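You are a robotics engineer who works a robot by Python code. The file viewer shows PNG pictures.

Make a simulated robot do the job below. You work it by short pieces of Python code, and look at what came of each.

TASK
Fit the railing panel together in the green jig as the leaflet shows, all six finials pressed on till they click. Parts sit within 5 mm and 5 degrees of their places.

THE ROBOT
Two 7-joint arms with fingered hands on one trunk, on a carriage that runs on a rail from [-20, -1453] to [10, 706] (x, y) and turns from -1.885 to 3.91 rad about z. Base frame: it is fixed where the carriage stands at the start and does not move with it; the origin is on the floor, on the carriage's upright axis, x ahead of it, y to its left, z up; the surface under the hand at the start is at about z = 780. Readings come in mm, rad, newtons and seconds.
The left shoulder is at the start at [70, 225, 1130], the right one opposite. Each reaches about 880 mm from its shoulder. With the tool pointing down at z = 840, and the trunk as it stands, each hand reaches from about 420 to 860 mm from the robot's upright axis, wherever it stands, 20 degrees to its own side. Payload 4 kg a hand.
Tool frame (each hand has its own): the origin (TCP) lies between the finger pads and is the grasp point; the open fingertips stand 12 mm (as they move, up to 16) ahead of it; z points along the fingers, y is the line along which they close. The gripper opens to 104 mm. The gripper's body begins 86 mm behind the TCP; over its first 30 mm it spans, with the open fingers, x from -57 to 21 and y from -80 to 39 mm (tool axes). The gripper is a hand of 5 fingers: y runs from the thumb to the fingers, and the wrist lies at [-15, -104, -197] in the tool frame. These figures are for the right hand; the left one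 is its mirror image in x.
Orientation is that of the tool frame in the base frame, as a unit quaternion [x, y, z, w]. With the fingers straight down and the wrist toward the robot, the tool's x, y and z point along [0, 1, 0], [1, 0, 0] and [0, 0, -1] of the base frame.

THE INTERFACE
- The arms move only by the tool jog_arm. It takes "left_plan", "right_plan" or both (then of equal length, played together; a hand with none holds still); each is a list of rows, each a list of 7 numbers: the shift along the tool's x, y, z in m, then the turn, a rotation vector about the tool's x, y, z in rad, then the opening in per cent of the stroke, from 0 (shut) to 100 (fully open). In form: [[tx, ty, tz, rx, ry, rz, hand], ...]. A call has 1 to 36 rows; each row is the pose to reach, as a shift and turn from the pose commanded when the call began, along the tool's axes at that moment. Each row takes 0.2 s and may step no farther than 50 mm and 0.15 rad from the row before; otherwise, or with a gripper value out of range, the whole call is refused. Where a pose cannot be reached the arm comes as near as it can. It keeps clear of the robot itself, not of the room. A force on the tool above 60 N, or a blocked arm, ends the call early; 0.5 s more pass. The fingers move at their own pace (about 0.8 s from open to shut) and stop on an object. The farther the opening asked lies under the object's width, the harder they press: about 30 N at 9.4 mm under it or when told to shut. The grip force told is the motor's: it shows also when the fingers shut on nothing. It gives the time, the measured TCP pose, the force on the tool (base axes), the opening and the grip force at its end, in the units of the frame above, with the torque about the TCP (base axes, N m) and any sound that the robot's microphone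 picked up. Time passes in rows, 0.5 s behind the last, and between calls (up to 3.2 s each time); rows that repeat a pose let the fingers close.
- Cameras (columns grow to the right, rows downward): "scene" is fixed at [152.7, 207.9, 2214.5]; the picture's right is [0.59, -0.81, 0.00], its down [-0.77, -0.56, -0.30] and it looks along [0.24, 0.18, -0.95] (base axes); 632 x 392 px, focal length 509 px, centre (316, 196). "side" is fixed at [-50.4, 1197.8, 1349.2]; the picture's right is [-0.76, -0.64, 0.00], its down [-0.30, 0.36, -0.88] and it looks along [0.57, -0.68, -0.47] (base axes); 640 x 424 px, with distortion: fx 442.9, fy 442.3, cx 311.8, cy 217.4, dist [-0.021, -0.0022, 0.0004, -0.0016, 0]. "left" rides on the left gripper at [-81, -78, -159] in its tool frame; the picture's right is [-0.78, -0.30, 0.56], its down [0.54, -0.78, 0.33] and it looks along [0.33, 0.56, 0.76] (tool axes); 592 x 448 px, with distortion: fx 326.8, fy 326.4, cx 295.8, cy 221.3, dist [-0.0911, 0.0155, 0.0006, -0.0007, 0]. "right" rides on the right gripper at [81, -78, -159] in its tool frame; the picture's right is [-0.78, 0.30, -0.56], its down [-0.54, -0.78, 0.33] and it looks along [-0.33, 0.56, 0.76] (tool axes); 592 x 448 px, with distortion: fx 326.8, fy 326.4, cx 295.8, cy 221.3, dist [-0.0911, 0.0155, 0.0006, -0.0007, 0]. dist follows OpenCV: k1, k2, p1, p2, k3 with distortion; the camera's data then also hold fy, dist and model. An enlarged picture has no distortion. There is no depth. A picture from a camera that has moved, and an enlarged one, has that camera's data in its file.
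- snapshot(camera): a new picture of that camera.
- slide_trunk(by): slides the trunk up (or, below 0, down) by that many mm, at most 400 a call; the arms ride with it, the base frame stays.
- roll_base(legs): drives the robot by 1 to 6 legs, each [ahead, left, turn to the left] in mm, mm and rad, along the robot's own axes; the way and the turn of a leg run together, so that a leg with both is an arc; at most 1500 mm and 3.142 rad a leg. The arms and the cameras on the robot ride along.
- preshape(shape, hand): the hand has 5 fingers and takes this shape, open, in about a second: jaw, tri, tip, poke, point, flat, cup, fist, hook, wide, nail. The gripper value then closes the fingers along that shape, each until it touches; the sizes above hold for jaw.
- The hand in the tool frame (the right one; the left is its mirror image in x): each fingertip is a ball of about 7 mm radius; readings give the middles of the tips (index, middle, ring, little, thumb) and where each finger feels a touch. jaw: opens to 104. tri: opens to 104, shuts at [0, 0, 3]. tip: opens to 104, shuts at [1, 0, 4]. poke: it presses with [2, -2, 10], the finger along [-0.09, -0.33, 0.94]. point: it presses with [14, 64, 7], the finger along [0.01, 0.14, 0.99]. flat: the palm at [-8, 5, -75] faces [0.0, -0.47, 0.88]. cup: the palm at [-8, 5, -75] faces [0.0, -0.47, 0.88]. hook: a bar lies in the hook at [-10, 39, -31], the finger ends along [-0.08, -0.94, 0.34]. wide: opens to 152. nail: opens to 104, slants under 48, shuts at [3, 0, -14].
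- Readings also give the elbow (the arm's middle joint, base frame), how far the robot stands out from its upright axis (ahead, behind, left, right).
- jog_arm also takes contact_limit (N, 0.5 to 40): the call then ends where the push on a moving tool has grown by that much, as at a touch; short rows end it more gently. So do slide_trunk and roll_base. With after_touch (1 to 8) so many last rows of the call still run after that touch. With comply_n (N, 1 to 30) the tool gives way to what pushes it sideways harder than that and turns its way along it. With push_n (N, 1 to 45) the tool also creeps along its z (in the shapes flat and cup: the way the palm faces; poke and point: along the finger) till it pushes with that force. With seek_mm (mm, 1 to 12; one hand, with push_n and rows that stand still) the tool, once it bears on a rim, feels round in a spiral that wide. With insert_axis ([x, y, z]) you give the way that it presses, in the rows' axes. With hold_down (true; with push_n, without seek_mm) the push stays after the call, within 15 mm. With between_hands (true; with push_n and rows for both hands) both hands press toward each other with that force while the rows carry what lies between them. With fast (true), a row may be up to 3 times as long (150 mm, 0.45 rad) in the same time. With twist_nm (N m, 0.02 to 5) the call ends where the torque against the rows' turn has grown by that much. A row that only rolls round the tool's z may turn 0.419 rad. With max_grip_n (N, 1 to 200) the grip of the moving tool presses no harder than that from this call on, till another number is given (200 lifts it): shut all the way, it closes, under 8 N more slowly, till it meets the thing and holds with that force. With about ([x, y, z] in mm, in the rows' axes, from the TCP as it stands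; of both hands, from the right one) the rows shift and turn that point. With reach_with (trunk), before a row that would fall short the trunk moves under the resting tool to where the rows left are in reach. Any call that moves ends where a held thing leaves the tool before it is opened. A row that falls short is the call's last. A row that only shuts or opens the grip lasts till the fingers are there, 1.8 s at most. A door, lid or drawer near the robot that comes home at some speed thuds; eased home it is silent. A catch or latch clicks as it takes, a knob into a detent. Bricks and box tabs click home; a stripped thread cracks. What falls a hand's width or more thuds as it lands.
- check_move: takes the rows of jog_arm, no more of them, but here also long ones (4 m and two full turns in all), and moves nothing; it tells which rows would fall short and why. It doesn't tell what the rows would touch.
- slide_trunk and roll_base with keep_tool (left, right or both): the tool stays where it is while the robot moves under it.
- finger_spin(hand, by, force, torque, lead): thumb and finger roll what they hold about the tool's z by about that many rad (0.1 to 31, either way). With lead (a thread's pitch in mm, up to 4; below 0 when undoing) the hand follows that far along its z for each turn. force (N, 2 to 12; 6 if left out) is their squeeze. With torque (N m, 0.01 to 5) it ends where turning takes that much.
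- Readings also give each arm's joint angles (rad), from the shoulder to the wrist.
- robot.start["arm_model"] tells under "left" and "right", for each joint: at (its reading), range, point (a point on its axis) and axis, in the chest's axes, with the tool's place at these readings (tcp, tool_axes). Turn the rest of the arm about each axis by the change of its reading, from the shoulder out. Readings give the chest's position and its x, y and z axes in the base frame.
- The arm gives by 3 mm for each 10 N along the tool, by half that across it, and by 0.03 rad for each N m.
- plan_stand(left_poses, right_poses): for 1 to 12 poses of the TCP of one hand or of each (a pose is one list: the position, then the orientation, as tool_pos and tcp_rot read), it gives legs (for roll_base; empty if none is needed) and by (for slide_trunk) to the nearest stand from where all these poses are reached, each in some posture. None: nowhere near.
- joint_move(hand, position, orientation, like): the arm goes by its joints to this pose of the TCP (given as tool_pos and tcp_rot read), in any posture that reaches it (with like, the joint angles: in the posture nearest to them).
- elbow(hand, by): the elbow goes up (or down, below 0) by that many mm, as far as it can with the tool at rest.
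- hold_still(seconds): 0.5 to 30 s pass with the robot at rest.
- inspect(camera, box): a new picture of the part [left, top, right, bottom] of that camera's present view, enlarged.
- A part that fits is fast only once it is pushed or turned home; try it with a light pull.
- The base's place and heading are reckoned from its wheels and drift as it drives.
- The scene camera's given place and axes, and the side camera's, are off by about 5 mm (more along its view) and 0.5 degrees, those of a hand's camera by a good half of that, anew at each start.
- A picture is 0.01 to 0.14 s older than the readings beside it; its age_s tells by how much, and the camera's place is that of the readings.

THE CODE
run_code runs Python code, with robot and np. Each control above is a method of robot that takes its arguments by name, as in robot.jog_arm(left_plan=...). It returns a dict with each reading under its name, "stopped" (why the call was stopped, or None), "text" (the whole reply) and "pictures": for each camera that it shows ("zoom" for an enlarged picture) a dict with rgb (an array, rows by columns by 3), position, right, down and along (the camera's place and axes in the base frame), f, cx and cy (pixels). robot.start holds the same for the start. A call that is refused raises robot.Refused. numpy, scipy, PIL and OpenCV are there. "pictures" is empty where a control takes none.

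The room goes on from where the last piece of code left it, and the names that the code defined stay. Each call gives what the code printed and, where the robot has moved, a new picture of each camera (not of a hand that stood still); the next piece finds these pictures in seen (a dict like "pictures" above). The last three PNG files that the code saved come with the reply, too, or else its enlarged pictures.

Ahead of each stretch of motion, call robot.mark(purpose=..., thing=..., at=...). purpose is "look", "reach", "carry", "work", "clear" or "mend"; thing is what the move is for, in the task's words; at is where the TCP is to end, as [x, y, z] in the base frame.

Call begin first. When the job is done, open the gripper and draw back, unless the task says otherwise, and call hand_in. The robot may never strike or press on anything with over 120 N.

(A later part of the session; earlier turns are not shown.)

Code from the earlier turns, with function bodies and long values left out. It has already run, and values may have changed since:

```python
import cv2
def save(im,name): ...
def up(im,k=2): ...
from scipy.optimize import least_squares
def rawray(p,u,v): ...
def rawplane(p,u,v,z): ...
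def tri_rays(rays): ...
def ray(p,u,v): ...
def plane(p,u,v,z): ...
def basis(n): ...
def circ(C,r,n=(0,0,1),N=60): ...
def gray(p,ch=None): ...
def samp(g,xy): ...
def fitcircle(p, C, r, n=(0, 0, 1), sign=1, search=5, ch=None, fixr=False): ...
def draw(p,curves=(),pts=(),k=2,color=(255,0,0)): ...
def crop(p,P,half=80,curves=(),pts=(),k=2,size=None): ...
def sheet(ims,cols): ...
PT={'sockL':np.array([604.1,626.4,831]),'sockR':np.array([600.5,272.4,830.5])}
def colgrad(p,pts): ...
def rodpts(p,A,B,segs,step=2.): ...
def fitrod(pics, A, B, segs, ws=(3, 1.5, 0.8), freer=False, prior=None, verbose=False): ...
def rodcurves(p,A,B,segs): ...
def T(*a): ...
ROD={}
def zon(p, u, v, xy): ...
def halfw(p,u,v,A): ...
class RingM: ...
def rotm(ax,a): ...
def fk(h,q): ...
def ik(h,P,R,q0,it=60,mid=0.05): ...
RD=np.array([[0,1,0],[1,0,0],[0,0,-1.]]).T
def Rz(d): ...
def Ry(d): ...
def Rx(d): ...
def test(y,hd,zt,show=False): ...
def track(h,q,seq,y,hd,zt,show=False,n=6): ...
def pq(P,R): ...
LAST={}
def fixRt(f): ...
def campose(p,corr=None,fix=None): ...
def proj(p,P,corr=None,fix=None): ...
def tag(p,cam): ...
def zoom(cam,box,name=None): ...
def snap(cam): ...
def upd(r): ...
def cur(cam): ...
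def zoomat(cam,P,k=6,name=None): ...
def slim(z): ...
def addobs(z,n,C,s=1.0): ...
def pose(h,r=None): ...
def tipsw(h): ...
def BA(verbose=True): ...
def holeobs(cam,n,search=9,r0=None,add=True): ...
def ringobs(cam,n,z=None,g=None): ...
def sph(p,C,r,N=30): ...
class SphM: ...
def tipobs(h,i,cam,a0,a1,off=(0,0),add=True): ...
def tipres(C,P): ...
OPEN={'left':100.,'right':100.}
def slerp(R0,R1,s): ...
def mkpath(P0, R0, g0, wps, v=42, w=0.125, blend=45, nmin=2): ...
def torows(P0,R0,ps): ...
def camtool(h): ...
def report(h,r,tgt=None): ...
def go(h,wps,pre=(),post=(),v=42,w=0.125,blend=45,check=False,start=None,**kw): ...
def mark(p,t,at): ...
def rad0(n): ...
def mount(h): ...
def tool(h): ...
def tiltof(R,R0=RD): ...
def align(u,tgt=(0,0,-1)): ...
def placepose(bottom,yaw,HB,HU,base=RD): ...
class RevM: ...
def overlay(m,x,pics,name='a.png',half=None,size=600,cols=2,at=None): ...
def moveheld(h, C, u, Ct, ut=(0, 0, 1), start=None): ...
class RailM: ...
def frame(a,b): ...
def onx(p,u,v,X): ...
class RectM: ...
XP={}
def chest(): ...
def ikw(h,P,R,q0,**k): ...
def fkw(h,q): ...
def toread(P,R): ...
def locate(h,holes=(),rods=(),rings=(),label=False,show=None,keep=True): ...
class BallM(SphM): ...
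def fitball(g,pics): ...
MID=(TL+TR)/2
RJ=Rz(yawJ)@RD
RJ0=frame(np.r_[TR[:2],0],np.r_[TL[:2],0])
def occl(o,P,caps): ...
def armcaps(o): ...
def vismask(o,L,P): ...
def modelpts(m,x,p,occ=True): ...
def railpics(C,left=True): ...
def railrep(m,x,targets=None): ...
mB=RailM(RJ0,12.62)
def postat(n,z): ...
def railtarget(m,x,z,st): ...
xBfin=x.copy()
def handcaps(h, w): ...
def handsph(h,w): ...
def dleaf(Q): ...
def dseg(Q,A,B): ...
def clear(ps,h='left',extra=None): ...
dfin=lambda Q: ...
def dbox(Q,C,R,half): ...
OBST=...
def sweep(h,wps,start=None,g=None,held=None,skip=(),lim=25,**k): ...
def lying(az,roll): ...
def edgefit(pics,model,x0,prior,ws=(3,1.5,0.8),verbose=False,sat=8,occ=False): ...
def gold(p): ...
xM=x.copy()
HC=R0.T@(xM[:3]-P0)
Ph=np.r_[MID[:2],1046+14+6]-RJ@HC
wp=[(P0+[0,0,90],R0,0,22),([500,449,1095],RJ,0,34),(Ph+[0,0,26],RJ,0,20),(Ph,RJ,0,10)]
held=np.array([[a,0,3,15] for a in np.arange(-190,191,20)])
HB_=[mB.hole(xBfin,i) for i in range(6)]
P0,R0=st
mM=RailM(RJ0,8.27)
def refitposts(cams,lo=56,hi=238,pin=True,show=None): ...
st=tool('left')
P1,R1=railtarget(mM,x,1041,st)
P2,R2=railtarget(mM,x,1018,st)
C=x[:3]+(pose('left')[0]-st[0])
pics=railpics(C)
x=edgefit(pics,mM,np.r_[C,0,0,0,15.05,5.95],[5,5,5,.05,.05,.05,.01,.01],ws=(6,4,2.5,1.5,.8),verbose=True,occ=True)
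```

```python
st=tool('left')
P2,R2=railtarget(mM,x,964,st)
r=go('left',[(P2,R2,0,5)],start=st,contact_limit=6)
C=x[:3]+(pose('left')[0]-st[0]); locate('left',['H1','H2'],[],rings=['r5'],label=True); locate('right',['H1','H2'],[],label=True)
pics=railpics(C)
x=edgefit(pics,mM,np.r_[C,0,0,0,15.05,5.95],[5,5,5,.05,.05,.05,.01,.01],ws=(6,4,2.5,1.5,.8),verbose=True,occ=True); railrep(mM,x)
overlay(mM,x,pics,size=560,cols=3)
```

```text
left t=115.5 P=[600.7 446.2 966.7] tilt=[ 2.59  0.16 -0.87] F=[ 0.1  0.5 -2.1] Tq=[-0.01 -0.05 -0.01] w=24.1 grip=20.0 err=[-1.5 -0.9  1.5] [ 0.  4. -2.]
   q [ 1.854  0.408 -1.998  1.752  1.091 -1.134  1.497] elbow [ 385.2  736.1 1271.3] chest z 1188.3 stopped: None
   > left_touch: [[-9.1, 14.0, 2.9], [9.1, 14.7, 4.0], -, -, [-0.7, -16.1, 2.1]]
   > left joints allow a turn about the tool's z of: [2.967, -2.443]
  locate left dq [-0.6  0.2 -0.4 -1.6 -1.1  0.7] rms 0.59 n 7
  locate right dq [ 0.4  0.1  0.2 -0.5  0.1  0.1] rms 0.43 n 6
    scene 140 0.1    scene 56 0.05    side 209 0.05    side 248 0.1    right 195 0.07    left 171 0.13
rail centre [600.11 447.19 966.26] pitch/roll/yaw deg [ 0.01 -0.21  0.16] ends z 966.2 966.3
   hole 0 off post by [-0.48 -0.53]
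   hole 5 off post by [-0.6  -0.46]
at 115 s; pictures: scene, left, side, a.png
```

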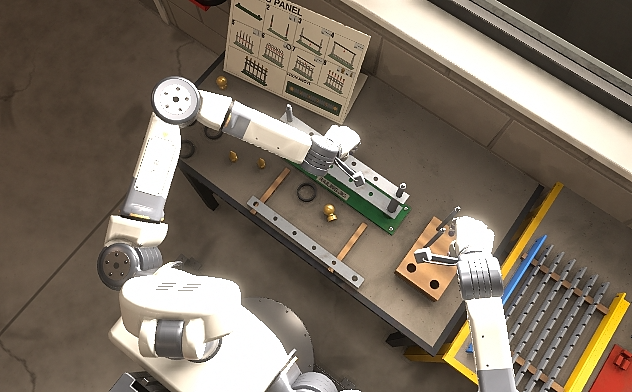

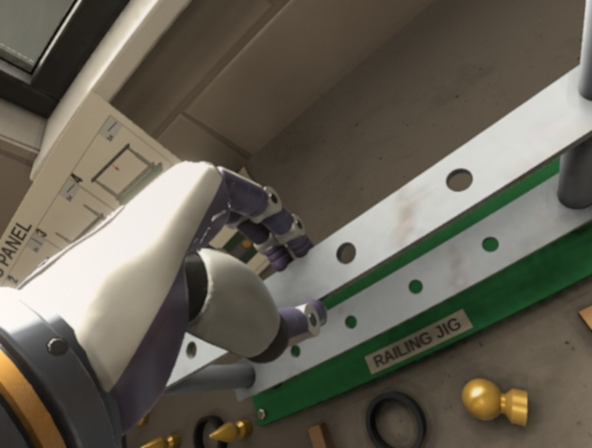

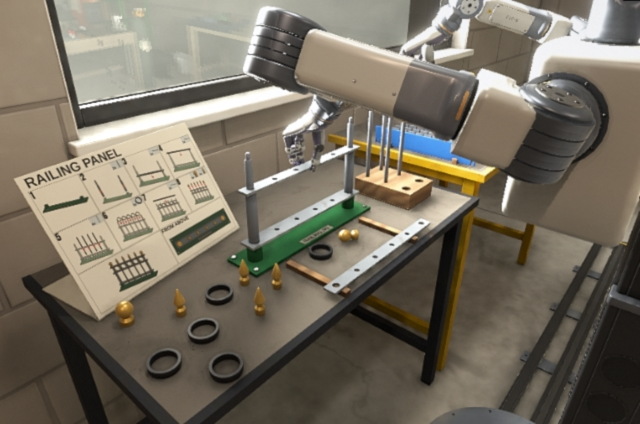

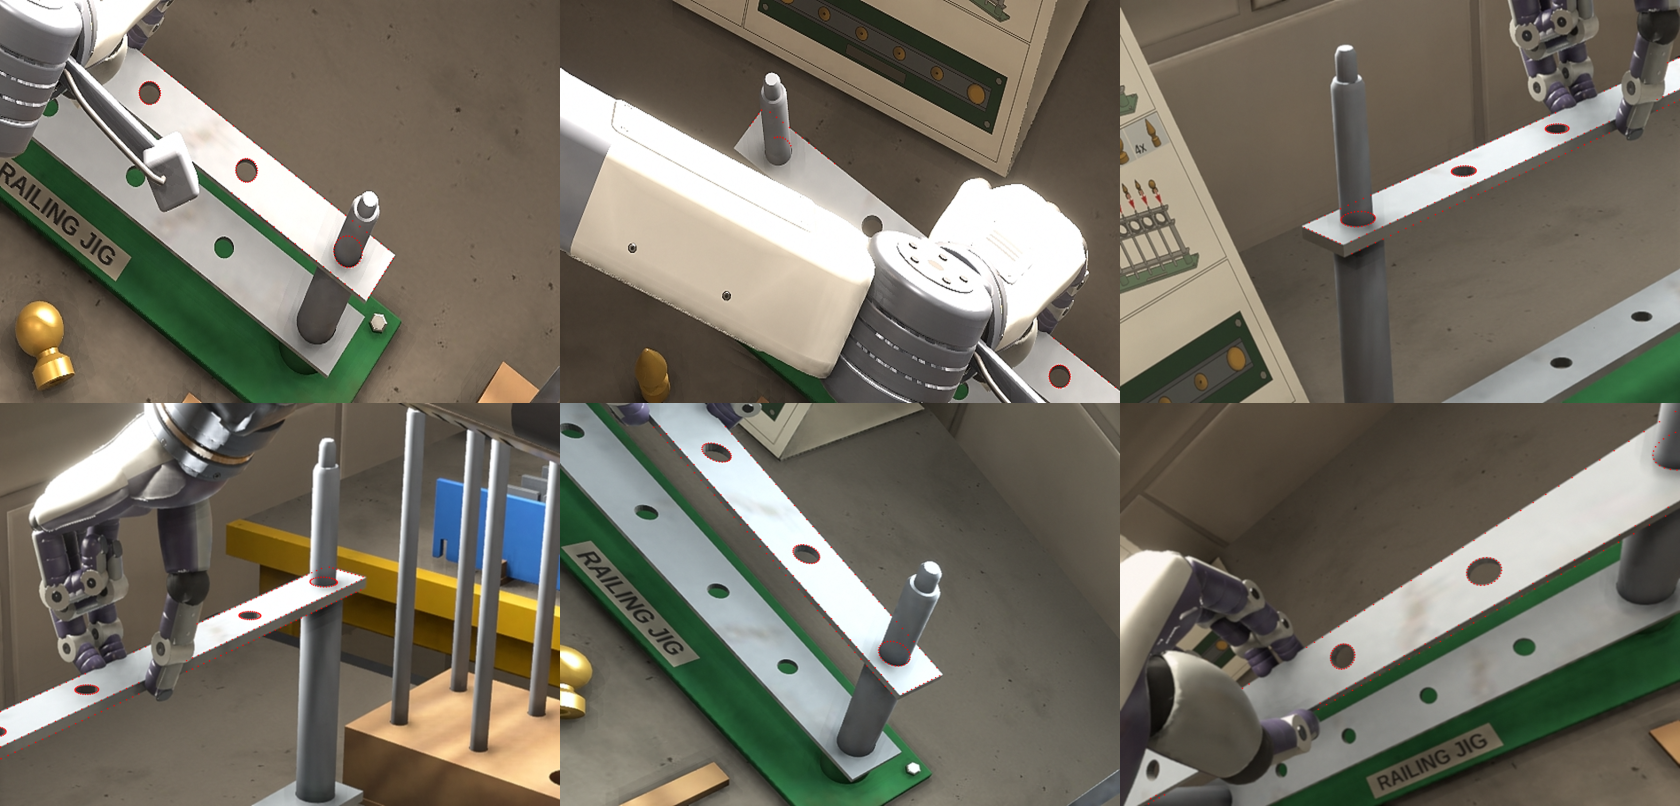

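```python
def go2(wl,wr,prel=(),prer=(),startl=None,startr=None,check=False,kl={},kr={},**kw):
    out={}
    for h,wps,pre,st,k in(('left',wl,prel,startl,kl),('right',wr,prer,startr,kr)):
        P0,R0=st or pose(h); ps=[(P0,R0,g) for g in pre]+mkpath(P0,R0,pre[-1] if len(pre) else OPEN[h],wps,**k); out[h]=(P0,R0,ps)
    n=max(len(out[h][2]) for h in out); plans={}
    for h,(P0,R0,ps) in out.items(): plans[h+'_plan']=torows(P0,R0,ps+[ps[-1]]*(n-len(ps)))
    if check: r=robot.check_move(**plans); print(n,'rows:',r['text']); return r
    r=upd(robot.jog_arm(**plans,**kw))
    for h in out: OPEN[h]=out[h][2][-1][2]; report(h,r,out[h][2][-1])
    return r
xMfin=x.copy(); OBST['railM']=lambda Q:dbox(Q,np.array([600.3,447.4,963.3]),RJ0,[200,15,3])
st=tool('left'); P0,R0=st
PK=np.array([450,820,1120.]); RK=Rz(-20)@RD
wl=[(P0+[0,0,50],R0,42,20),([520,520,1110],RD,42,36),(PK,RK,30,36)]
def bargrasp(b): A=ROD[b][0]; return np.array([A[0]-1.6,A[1]-0.3,1009])
G=bargrasp('bar2'); wr=[(G+[0,0,85],RD,28,14),(G,RD,28,12)]
sweep('left',wl,start=st,g=44); sweep('right',wr,skip=('bar2',))
mark('clear','middle rail',PK)
r=go('left',[],pre=[42])
mark('reach','first bar',G)
r=go2(wl,wr,startl=st)
BARSEG=[(22,195,6)]
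P,R=locate('right',['H1','H2'],[('bar2',BARSEG),('postR',[(100,195,12.5)])],label=True,show='c.png'); print(P,tiltof(R),'bar in tool',R.T@(ROD['bar2'][0]-P))
```

```text
17 rows; clearances: {'railM': (4.6, 0, [0, -30, 3, 8])}
13 rows; clearances: {'bar1': (14.1, 12, [9, 39, -38, 10])}
left t=116.8 P=[600.4 446.8 966.2] tilt=[ 2.59  0.32 -0.79] F=[-1.2 -0.3  1.5] Tq=[-0.04 -0.01  0.02] w=44.5 grip=0.2 err=[-0.3  0.6 -0.5] [-0.  3.  1.]
   q [ 1.85   0.41  -1.998  1.754  1.089 -1.134  1.497] elbow [ 383.2  735.8 1270. ] chest z 1187.9 stopped: None
   > left_mean force: [0.31, -0.12, 0.01]
   > left joints allow a turn about the tool's z of: [2.967, -2.443]
left t=120.8 P=[ 447.   820.3 1118. ] tilt=[  0.    -0.16 -19.93] F=[ 0.8 -0.1  0.3] Tq=[-0.04 -0.01 -0.02] w=32.4 grip=0.2 err=[-3.   0.3 -2. ] [-0. -3.  1.]
   q [ 2.203  1.642 -1.766  1.977  1.698 -1.337  0.019] elbow [  76.   956.4 1183.6] chest z 1189.8 stopped: None
   > left joints allow a turn about the tool's z of: [2.443, -2.793]
   > right joints allow a turn about the tool's z of: [5.585, -0.524]
right t=120.8 P=[ 560.8  131.9 1009.8] tilt=[0.16 0.   0.02] F=[ 0.1  0.1 -0.1] Tq=[-0.01  0.    0.01] w=28.8 grip=0.1 err=[ 0.5 -1.1  0.8] [3. 0. 0.]
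   q [ 1.7    1.094 -1.672  2.026 -2.056  1.189 -2.103] elbow [ 247.4 -125.9 1206.7] chest z 1189.8 stopped: None
   > left joints allow a turn about the tool's z of: [2.443, -2.793]
   > right joints allow a turn about the tool's z of: [5.585, -0.524]
  locate right dq [-0.1  0.9 -0.7 -0.9  0.9  0.2] rms 0.42 n 5
[ 559.924  132.785 1009.371] [-0.1   0.11 -0.  ] bar in tool [  0.41    1.868 -35.305]
at 121 s; pictures: scene, right, left, side, c.png
```

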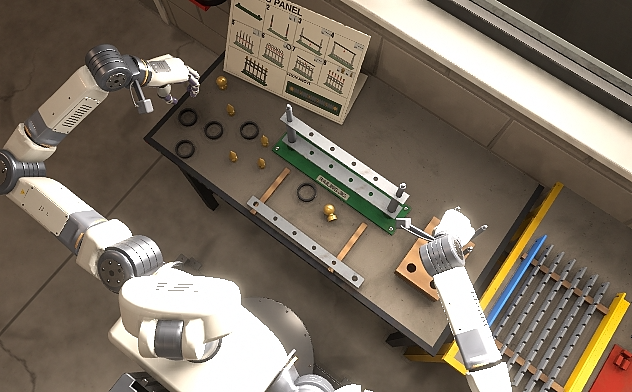

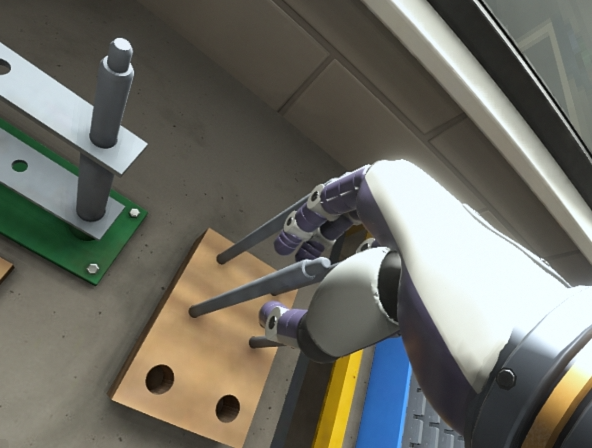

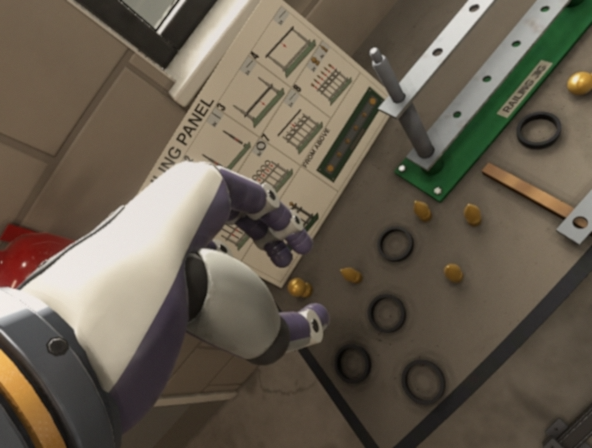

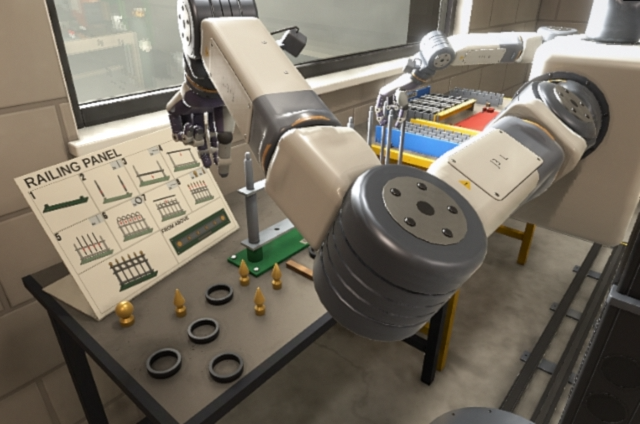

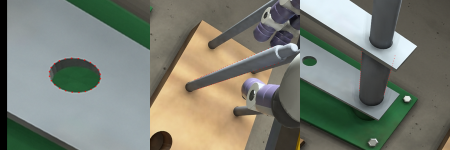

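```python
locate('left',[],[],rings=['r1','r2','r3','r4','r5'],label=True)
C=xMfin[:3]; e=RJ0[:,0]
def railsnow(show=None):
    global xMfin,xBfin
    for m,nm,x0 in((mM,'K',xMfin),(mB,'H',xBfin)):
        C=x0[:3]; pics=[p for p in[zoomat('scene',C-e*100,k=5),zoomat('scene',C+e*100,k=5),zoomat('left',C+e*110,k=2.2),zoomat('right',C-e*150,k=2),zoomat('side',C+e*150,k=5)] if p is not None]
        x=edgefit(pics,m,x0,[1,1,.3,.002,.002,.005,.01,.01],ws=(1.5,.8),verbose=True,occ=True); railrep(m,x)
        for i in range(6): PT[nm+str(i)]=m.hole(x,i)
        if nm=='K': xMfin=x
        else: xBfin=x
railsnow()
print([(PT['K%d'%i]-PT['H%d'%i]).round(2) for i in range(1,5)])
P0,R0=tool('right')
r=go('right',[(P0+[0.3,0.2,0],R0,20)],post=[0,0],start=(P0,R0),max_grip_n=8); print(LAST['right_fingertips'])
P,R=locate('right',['H1'],[('postR',[(100,195,12.5)]),('bar1',[(60,195,6)])])
mbar0=RevM([(55,215,6,6)],[]); pics=[zoomat('right',G-[0,0,60],k=2.5),zoomat('side',G-[0,0,30],k=6)]
x=edgefit(pics,mbar0,np.r_[ROD['bar2'][1][:2],783,0,0],[.3,.3,.01,.01,.01],ws=(2.5,1.5,.8),verbose=True,occ=True); print(x,P,tiltof(R))
overlay(mbar0,x,pics,size=700)
```

```text
locate left dq [ 0.7 -0.8 -0.4 -0.6  0.1 -0.2] rms 0.88 n 9
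    scene 227 0.05    scene 234 0.05    left 198 0.18    right 94 0.07    side 51 0.08
rail centre [600.06 447.36 966.17] pitch/roll/yaw deg [ 0.04 -0.21  0.15] ends z 966.0 966.3
   hole 0 off post by [-0.55 -0.35]
   hole 5 off post by [-0.62 -0.29]
    scene 218 0.07    scene 237 0.06    left 297 0.14    right 97 0.1    side 118 0.05
rail centre [600.44 447.39 836.23] pitch/roll/yaw deg [0.05 0.03 0.27] ends z 836.1 836.4
   hole 0 off post by [ 0.07 -0.48]
   hole 5 off post by [-0.77 -0.08]
[array([ -0.59,  -0.03, 129.97]), array([ -0.45,  -0.03, 129.95]), array([ -0.31,  -0.03, 129.93]), array([ -0.16,  -0.03, 129.91])]
right t=123.1 P=[ 560.1  132.3 1008.8] tilt=[0.16 0.   0.02] F=[-0.1 -0.1 -0.3] Tq=[-0.02 -0.03 -0.02] w=3.1 grip=7.9 err=[-0.1 -0.7 -0.6] [ 5. -2.  0.]
   q [ 1.698  1.094 -1.674  2.026 -2.058  1.189 -2.103] elbow [ 247.4 -125.9 1206.7] chest z 1189.8 stopped: None
   > right_mean force: [0.34, 0.29, 0.36]
   > right_touch: [[4.3, 2.9, 4.1], [-6.2, 4.6, 4.4], -, -, [-0.8, -5.4, 1.8]]
   > right joints allow a turn about the tool's z of: [5.585, -0.524]
[[8.7, 3.4, 3.9], [-8.4, 8.2, 4.4], [-24.7, -6.4, -61.7], [-35.7, -7.6, -67.1], [-1.5, -11.1, 1.7]]
  locate right dq [-0.7  0.6  0.  -1.4  1.3 -1.3] rms 0.46 n 5
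    right 138 0.09    side 6 0.12
[562.145 133.544 783.     -0.006  -0.009] [ 560.123  132.733 1008.845] [-0.07  0.06  0.14]
at 123 s; pictures: scene, right, side, a.png
```

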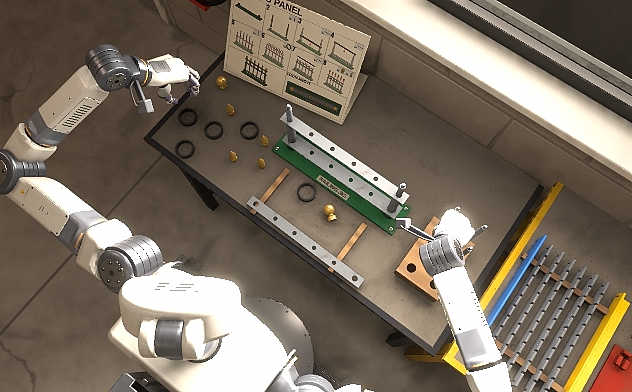

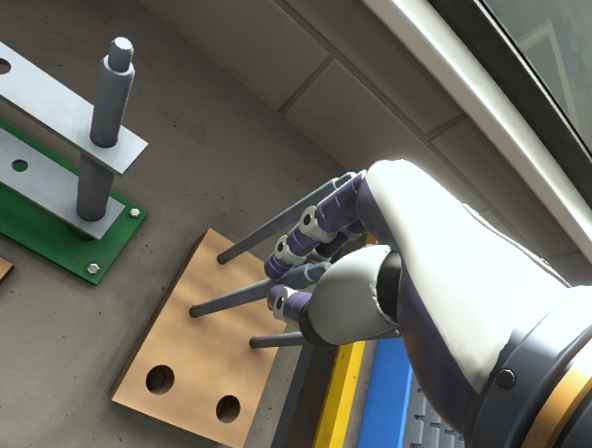

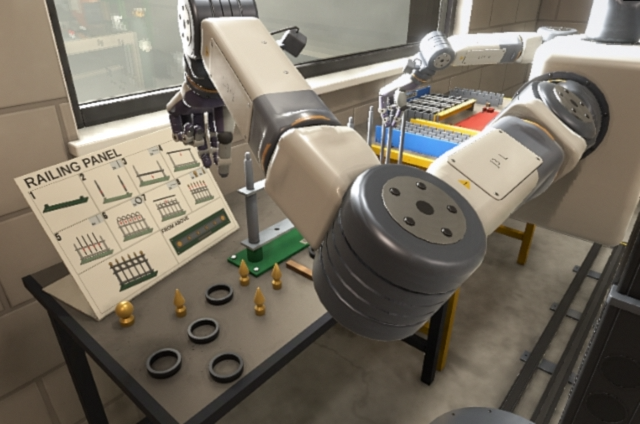

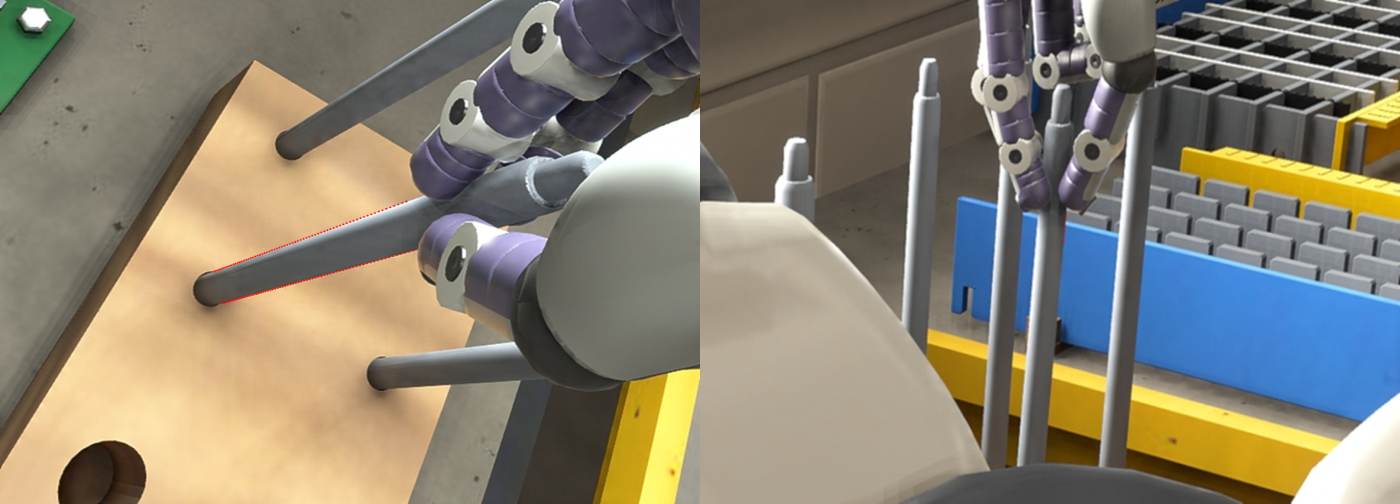

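```python
def barcarry(name,i,x,yaw,dry=False):
    st=tool('right'); P0,R0=st; u=mbar0.axis(x); HB=R0.T@(x[:3]-P0); HU=R0.T@(-u); K=PT['K%d'%i]
    Pt,Rt=placepose(K+[0,0,12],yaw,HB,HU); held=np.array([np.r_[HB-HU*t,6] for t in range(4,255,8)])
    wp=[(P0+[0,0,110],R0,0,24),([540,225,Pt[2]+18],slerp(R0,Rt,.4),0,38),(Pt+[-22,-18,22],Rt,0,34),(Pt,Rt,0,10)] if i>1 else [(P0+[0,0,110],R0,0,24),([540,215,Pt[2]+20],slerp(R0,Rt,.4),0,38),(Pt+[-50,-25,20],Rt,0,28),(Pt,Rt,0,14)]
    sweep('right',wp,start=st,g=10,held=held,skip=(name,'table'),blend=40)
    c=go('right',wp+[(Pt-[0,0,186],Rt,0)],start=st,check=True,blend=40) if dry else None
    if dry: return
    mark('carry','bar',Pt-[0,0,188]); OBST.pop(name,None)
    r=go('right',wp,start=st,blend=40); print(LAST['right_fingertips']); return HB,HU
barcarry('bar2',4,x,20,dry=True)
```

```text
23 rows; clearances: {'bar1': (19.5, 0, [9, 34, -38, 10]), 'railM': (9.9, 22, [1, 2, 222, 6])}
26 rows: every row is in reach
right fingertips at the last pose, as now bent (base frame): [[603.0, 564.0, 1015.0], [613.0, 549.0, 1015.0], [604.0, 529.0, 1081.0], [606.0, 519.0, 1087.0], [592.0, 550.0, 1017.0]]
at 123 s; pictures: scene, side
```

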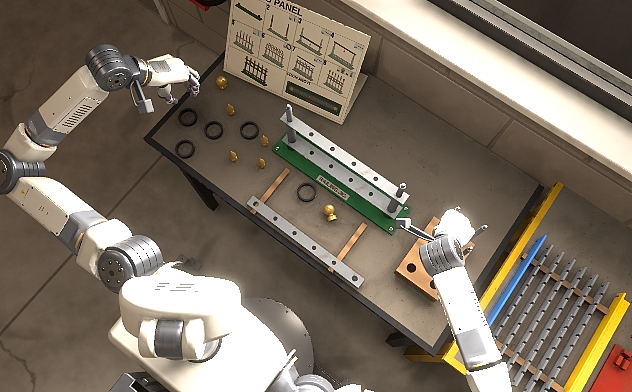

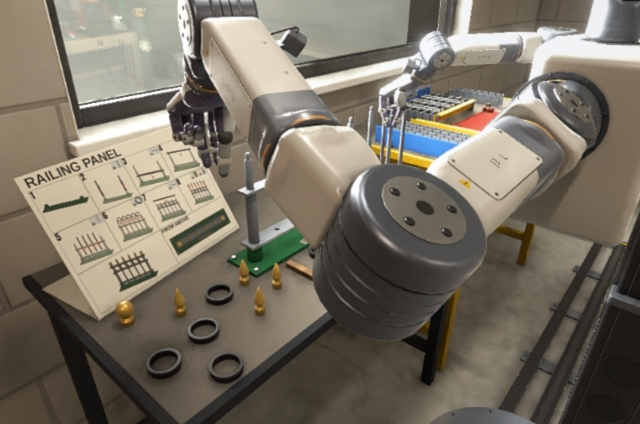

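```python
HB,HU=barcarry('bar2',4,x,20)
P,R=locate('right',['K3','H3'],[('postL',[(22,72,8)])],rings=['r3','r5'],label=True,show='c.png')
locate('left',['K3'],[],rings=['r1','r2','r3','r4','r5'],label=True)
zoomat('right',PT['K4']+[0,0,20],k=4,name='a.png'); zoomat('left',PT['K4']+[0,0,20],k=4,name='b.png')
```

```text
23 rows; clearances: {'bar1': (19.5, 0, [9, 34, -38, 10]), 'railM': (9.9, 22, [1, 2, 222, 6])}
right t=128.2 P=[ 599.4  553.6 1205.7] tilt=[-0.81 -0.   19.56] F=[ 0.   0.  -2.4] Tq=[ 0.   -0.04  0.01] w=3.0 grip=7.7 err=[-0.8  0.2  1.6] [-2. -6. -8.]
   q [ 1.995 -0.105 -1.508  1.058 -1.702  1.37  -2.276] elbow [ 380.   221.6 1329.2] chest z 1187.9 stopped: None
   > right_touch: [[3.4, 2.8, 4.0], [-6.2, 4.5, 3.7], -, -, [-0.8, -5.7, 2.3]]
   > right joints allow a turn about the tool's z of: [0.524, -0.524]
[[8.7, 3.4, 3.9], [-8.4, 8.2, 4.4], [-24.9, -4.0, -66.1], [-37.2, -6.3, -71.3], [-1.2, -11.2, 2.8]]
  locate right dq [-1.2 -0.3 -0.1 -3.1  1.2  0.9] rms 0.4 n 10
  locate left dq [-1.2  0.8 -0.2 -0.2 -1.7  0.5] rms 0.7 n 10
at 128 s; pictures: scene, right, side, c.png, a.png, b.png
```

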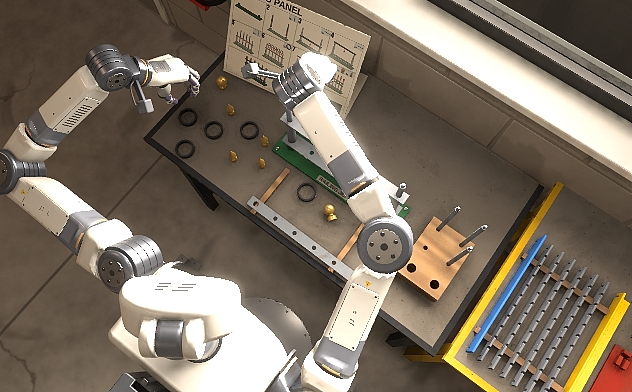

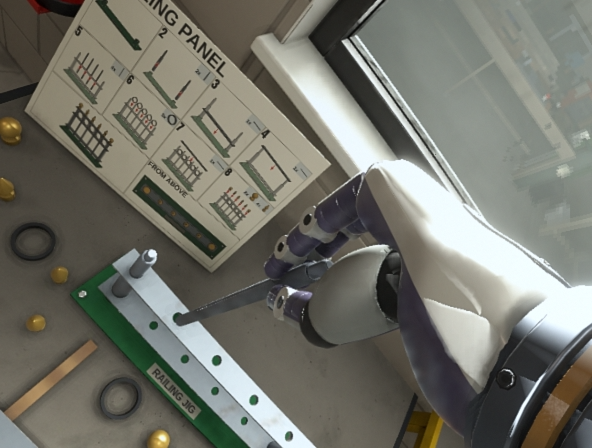

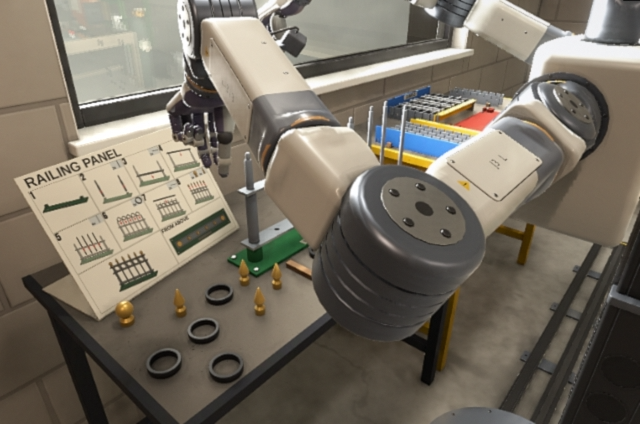

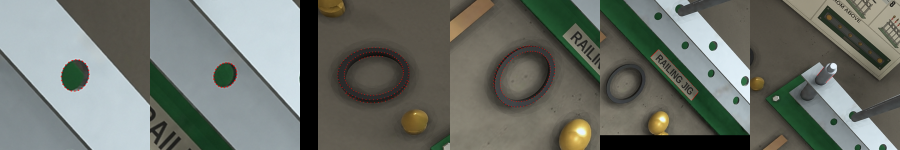

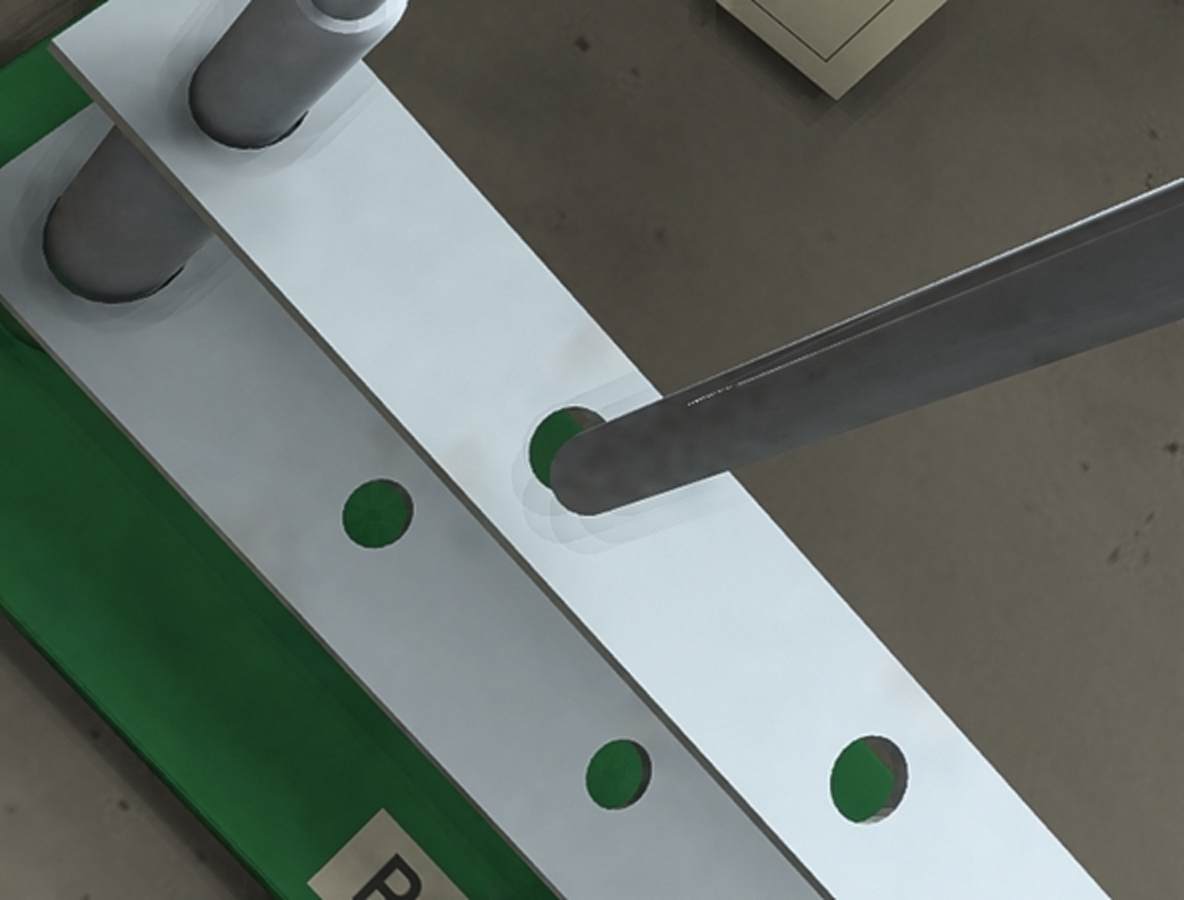

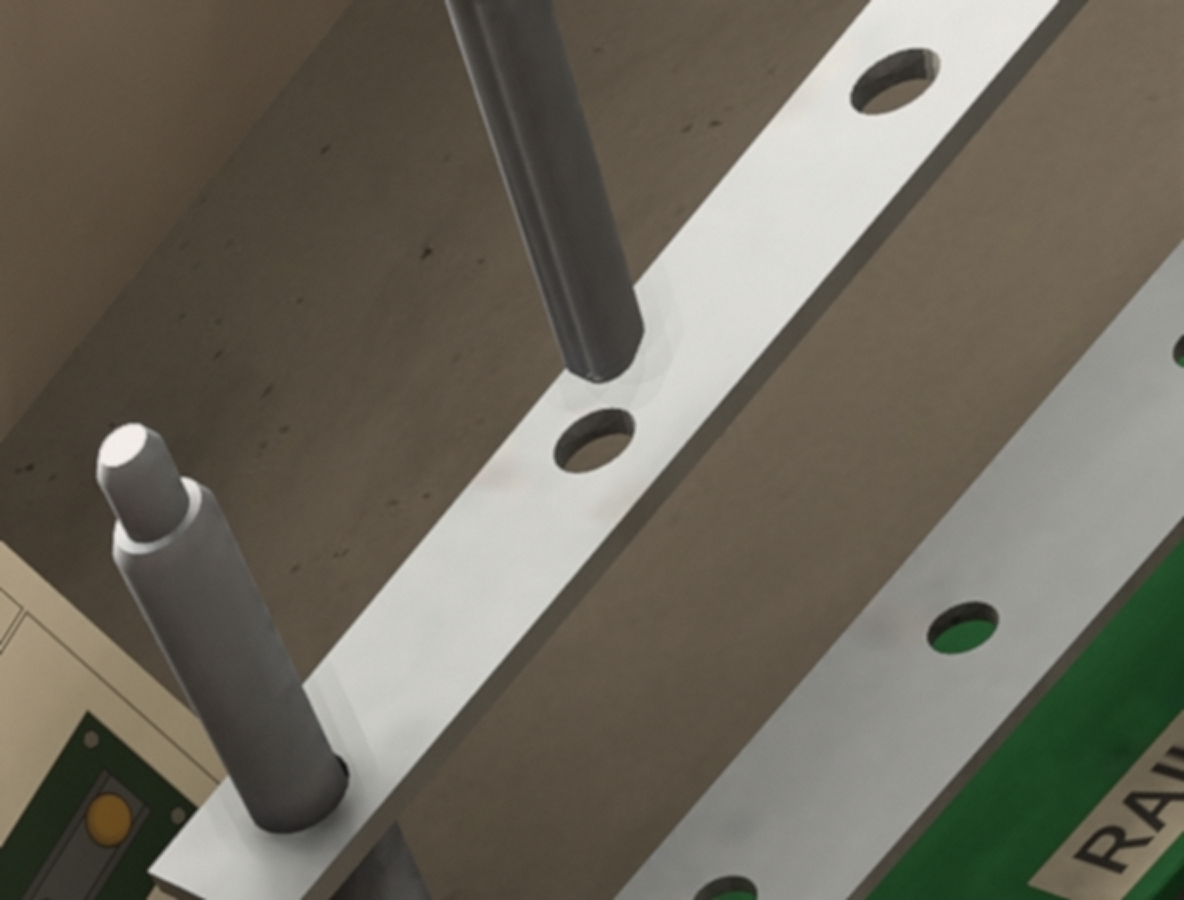

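```python
def steep(o,x): return abs(o[2]-x[2])/np.linalg.norm(o-x)>0.8
def barmodel(ranges,foot=True):
    return RevM([(a,b,6,6) for a,b in ranges],[(4,6,'near'),(0,4.2,'near')] if foot else [],mask=lambda o,h,P:np.where(h==4,steep(o,P[0]),np.where(h==0,not steep(o,P[0]),True)))
mbar=barmodel([(6,208)])
P,R=tool('right'); g=P+R@HB; u=-R@HU
pr=[zoomat('right',g+u*30,k=5),zoomat('right',g+u*150,k=3.5)]; pl=[zoomat('left',g+u*25,k=4)]
x=edgefit(pr+pl,mbar,np.r_[g+[-2,-3,0],u[0],u[1]],[5,5,3,.03,.03],ws=(4,2.5,1.5,.8),verbose=True); print('both',x,x[:3]-PT['K4'],'pred',g-PT['K4'],u)
x1=edgefit(pr,mbar,np.r_[g+[-2,-3,0],u[0],u[1]],[5,5,1,.03,.03],ws=(4,2.5,1.5,.8),verbose=True); print('right only',x1,x1[:3]-PT['K4'])
for xx in(x,x1): print('grip point in tool',R.T@(xx[:3]+mbar.axis(xx)*222-P))
overlay(mbar,x,pr+pl,size=600,cols=3)
```

```text
right 185 0.04    right 221 0.08    left 85 0.21
both [595.677 550.556 982.83    0.053  -0.003] [-5.605 -1.8   16.589] pred [ 1.256 -0.035 13.95 ] [-0.005  0.003  1.   ]
    right 189 0.01    right 223 0.05
right only [596.476 550.123 979.65    0.049  -0.001] [-4.806 -2.233 13.408]
grip point in tool [-6.15   5.347  1.588]
grip point in tool [-6.12   5.282  4.724]
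at 128 s; pictures: a.png
```

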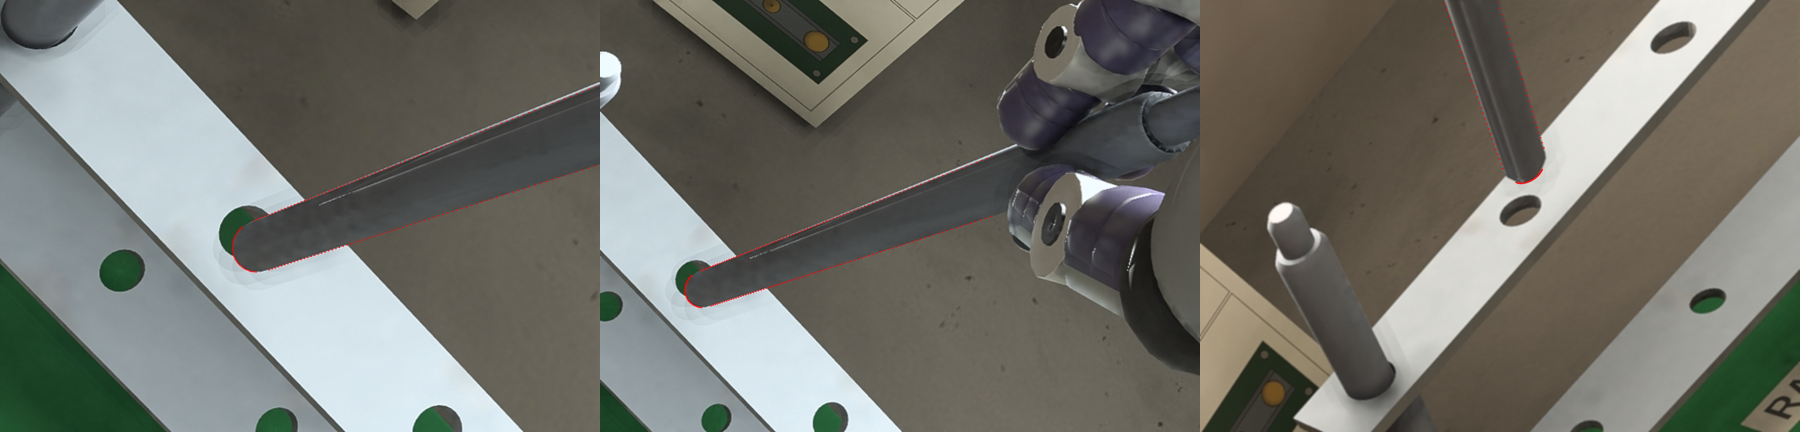

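```python
def edgefit(pics,model,x0,prior,ws=(3,1.5,0.8),verbose=False,sat=8,occ=False,extra=None):
    x=np.array(x0,float); x0=x.copy(); prior=np.array(prior,float)
    for w in ws:
        data=[]
        for p in pics:
            o,_=campose(p); P,n,use=model(x,o); tn=model._t
            if occ: use=use&vismask(o,None,P)
            s=np.arange(-w,w+.001,0.05); d,ok=colgrad(p,P[:,None]+n[:,None]*s[None,:,None])
            i=d.argmax(1); m=d.max(1); ok&=(i>0)&(i<len(s)-1)&use
            uv=proj(p,P+n*s[i][:,None]); g=(proj(p,P+n*0.1)-proj(p,P))/0.1; pxmm=np.linalg.norm(g,axis=1)
            tt=proj(p,P+tn*0.1)-proj(p,P); tt/=np.linalg.norm(tt,axis=1)[:,None]+1e-9; nn=np.c_[-tt[:,1],tt[:,0]]
            st=np.clip(m/0.05/np.maximum(pxmm,1e-3)/sat,0,1)*ok
            data.append((p,o,uv,nn,st,np.linalg.norm(P-o,axis=1)/p['f']))
        def res(x): return np.concatenate([st*sc*np.sum((proj(p,model(x,o)[0])-uv)*nn,1) for p,o,uv,nn,st,sc in data]+[np.tile(0.04*np.r_[(x-x0)/prior,extra(x) if extra else []],100)])
        f=least_squares(res,x,x_scale=np.minimum(prior,1),loss='cauchy',f_scale=0.2*w/1.5+.05); x=f.x
    if verbose:
        for p,o,uv,nn,st,sc in data:
            e=sc*np.sum((proj(p,model(x,o)[0])-uv)*nn,1); print('   ',p['cam'],int((st>0.3).sum()),np.round(np.median(np.abs(e[st>0.3])),2) if (st>0.3).any() else None,end='')
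        print()
    return x
class BarM(RevM):
    # x[5], x[6]: radius error at the foot and at the top
    def __call__(s,x,o):
        P,N,U=RevM.__call__(s,x,o); u=s.axis(x); d=P-x[:3]; h=d@u; rad=d-h[:,None]*u; rad/=np.linalg.norm(rad,axis=1)[:,None]
        return P+rad*(x[5]+(x[6]-x[5])*h/200)[:,None],N,U
def barmodel(ranges,foot=True):
    return BarM([(a,b,6,6) for a,b in ranges],[(4,6,'near'),(0,4.2,'near')] if foot else [],mask=lambda o,h,P:np.where(h==4,steep(o,P[0]),np.where(h==0,not steep(o,P[0]),True)))
def touches(h):
    t=LAST.get(h+'_touch'); 
    return [None if (a is None or isinstance(a,str) or len(np.atleast_1d(a))!=3) else np.array(a,float) for a in t] if t is not None else None
print(LAST['right_touch'])
def grippt(h):
    t=[a for a in touches(h) if a is not None]; A=np.array(t)
    f=least_squares(lambda c:np.linalg.norm(A[:,:2]-c[:2],axis=1)-c[2],[0,0,6]).x; return np.r_[f[:2],A[:,2].mean()],f[2]
gp,rr=grippt('right'); print(gp,rr)
def through(m,Pw,sd): 
    def f(x): u=m.axis(x); d=Pw-x[:3]; return (d-u*(d@u))/sd
    return f
mbar=barmodel([(6,205)])
for nm,pp,zs in(('both',pr+pl,3),('right only',pr,.01)):
    x=edgefit(pp,mbar,np.r_[g+[-5,-2,2.6],0.02,0,-.1,-.1],[5,5,zs,.03,.03,.3,.3],ws=(2.5,1.5,.8),verbose=True,extra=through(mbar,P+R@gp,0.4)); print(nm,x,x[:3]-PT['K4'],R.T@(x[:3]+mbar.axis(x)*220-P))
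    if nm=='both': xb=x.copy()
overlay(mbar,xb,pr+pl,size=600,cols=3)
```

```text
[[3.4, 2.8, 4.0], [-6.2, 4.5, 3.7], None, None, [-0.8, -5.7, 2.3]]
[-2.013  0.187  3.333] 6.010829970722198
    right 189 0.04    right 229 0.05    left 92 0.1
both [595.626 550.566 982.821   0.027   0.01   -0.166  -0.231] [-5.656 -1.79  16.579] [-1.504  0.645  3.319]
    right 190 0.05    right 227 0.05
right only [595.704 550.552 982.791   0.026   0.01   -0.118  -0.256] [-5.578 -1.804 16.55 ] [-1.526  0.646  3.347]
at 128 s; pictures: a.png
```

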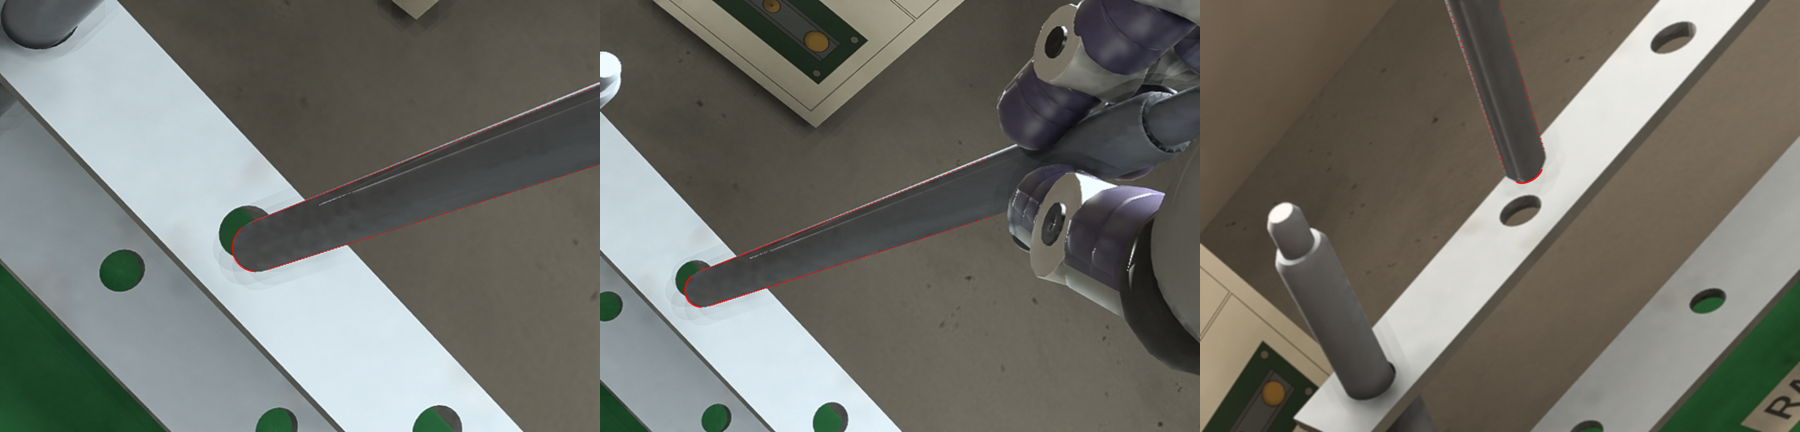

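```python
def barlocate(i):
    ks=[n for n in('K1','K2','K3','K4') if int(n[1])<i][-2:]+[n for n in('H1','H2','H3','H4') if int(n[1])<=i][-2:]
    return locate('right',ks,[('postL' if i>2 else 'postR',[(22,68,8)])],rings=['r5'],label=True)
def barfit(i,zfoot,st_prev,xprev,left=True,zs=0.3,show='a.png'):
    P,R=barlocate(i); D=R@st_prev[1].T; g=P+D@(xprev[:3]-st_prev[0]); u=D@mbar.axis(xprev); gp,_=grippt('right')
    K,Hh=PT['K%d'%i],PT['H%d'%i]; below=g[2]<K[2]-1
    if not below: m=barmodel([(6,205)])
    else:
        # the part hidden by the middle rail is left out
        hk=K[2]-g[2]; o,_=campose(cur('right')); hid=15*abs(o[2]-K[2])/max(abs(o[0]-K[0]),1)+22
        rg=[(hk+2,205)] if hk<195 else []
        lo=max(6,Hh[2]-g[2]+3)
        if hk-hid>lo+8: rg=[(lo,hk-hid)]+rg
        m=barmodel(rg,foot=g[2]>Hh[2] and hk-hid>14)
    pp=[zoomat('right',g+u*25,k=5),zoomat('right',g+u*150,k=3.5)]
    if left:
        locate('left',[],[],rings=['r1','r2','r3','r4','r5'],label=True); q=zoomat('left',g+u*25,k=4)
        if q is not None: pp.append(q)
    pp=[p for p in pp if p is not None]
    x=edgefit(pp,m,np.r_[g,u[0],u[1],-.15,-.2],[5,5,zs,.03,.03,.15,.15],ws=(3.5,2.5,1.5,.8),verbose=True,extra=through(m,P+R@gp,0.4))
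    u=m.axis(x); at=lambda z:x[:3]+u*(z-x[2])/u[2]
    print('foot',x[:3].round(2),'lean',np.degrees(x[3:5]).round(2),'axis off K',(at(K[2])-K)[:2].round(2),'off H',(at(Hh[2])-Hh)[:2].round(2),'foot off',(x[:3]-(Hh if below else K)).round(2))
    if show: overlay(m,x,pp,size=560,cols=3,name=show)
    return x,(P,R)
def baraxis(i): u=PT['K%d'%i]-PT['H%d'%i]; return u/np.linalg.norm(u)
x=xb; st=tool('right'); i=4
Pt,Rt=moveheld('right',x[:3],mbar.axis(x),PT['K4']+[0,0,4],baraxis(4),start=st)
r=go('right',[(Pt,Rt,0,6)],w=0.015,start=st)
x,st=barfit(4,None,st,x)
```

```text
right t=129.3 P=[ 601.2  552.3 1192.8] tilt=[ 0.   -1.63 19.65] F=[ 0.7 -1.1 -2.2] Tq=[ 0.02  0.   -0.01] w=2.9 grip=7.7 err=[ 1.4 -1.2 -0.7] [10.  2.  2.]
   q [ 1.976 -0.073 -1.525  1.131 -1.737  1.332 -2.224] elbow [ 382.1  212.2 1323.8] chest z 1187.9 stopped: None
   > right_touch: [[4.2, 3.3, 4.8], [-6.6, 5.0, 4.4], -, -, [-1.0, -5.4, 3.2]]
   > right joints allow a turn about the tool's z of: [0.698, -0.524]
  locate right dq [-0.8  0.1 -0.5 -0.7  2.1 -0.8] rms 0.47 n 11
  locate left dq [-1.2  0.6 -0.3 -0.4 -1.7  0.6] rms 0.76 n 9
    right 167 0.01    right 199 0.05    left 103 0.32
foot [598.34 550.63 970.09] lean [1.06 0.34] axis off K [-3.01 -1.75] off H [-5.58 -2.55] foot off [-2.94 -1.72  3.85]
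at 129 s; pictures: scene, right, side, a.png
```

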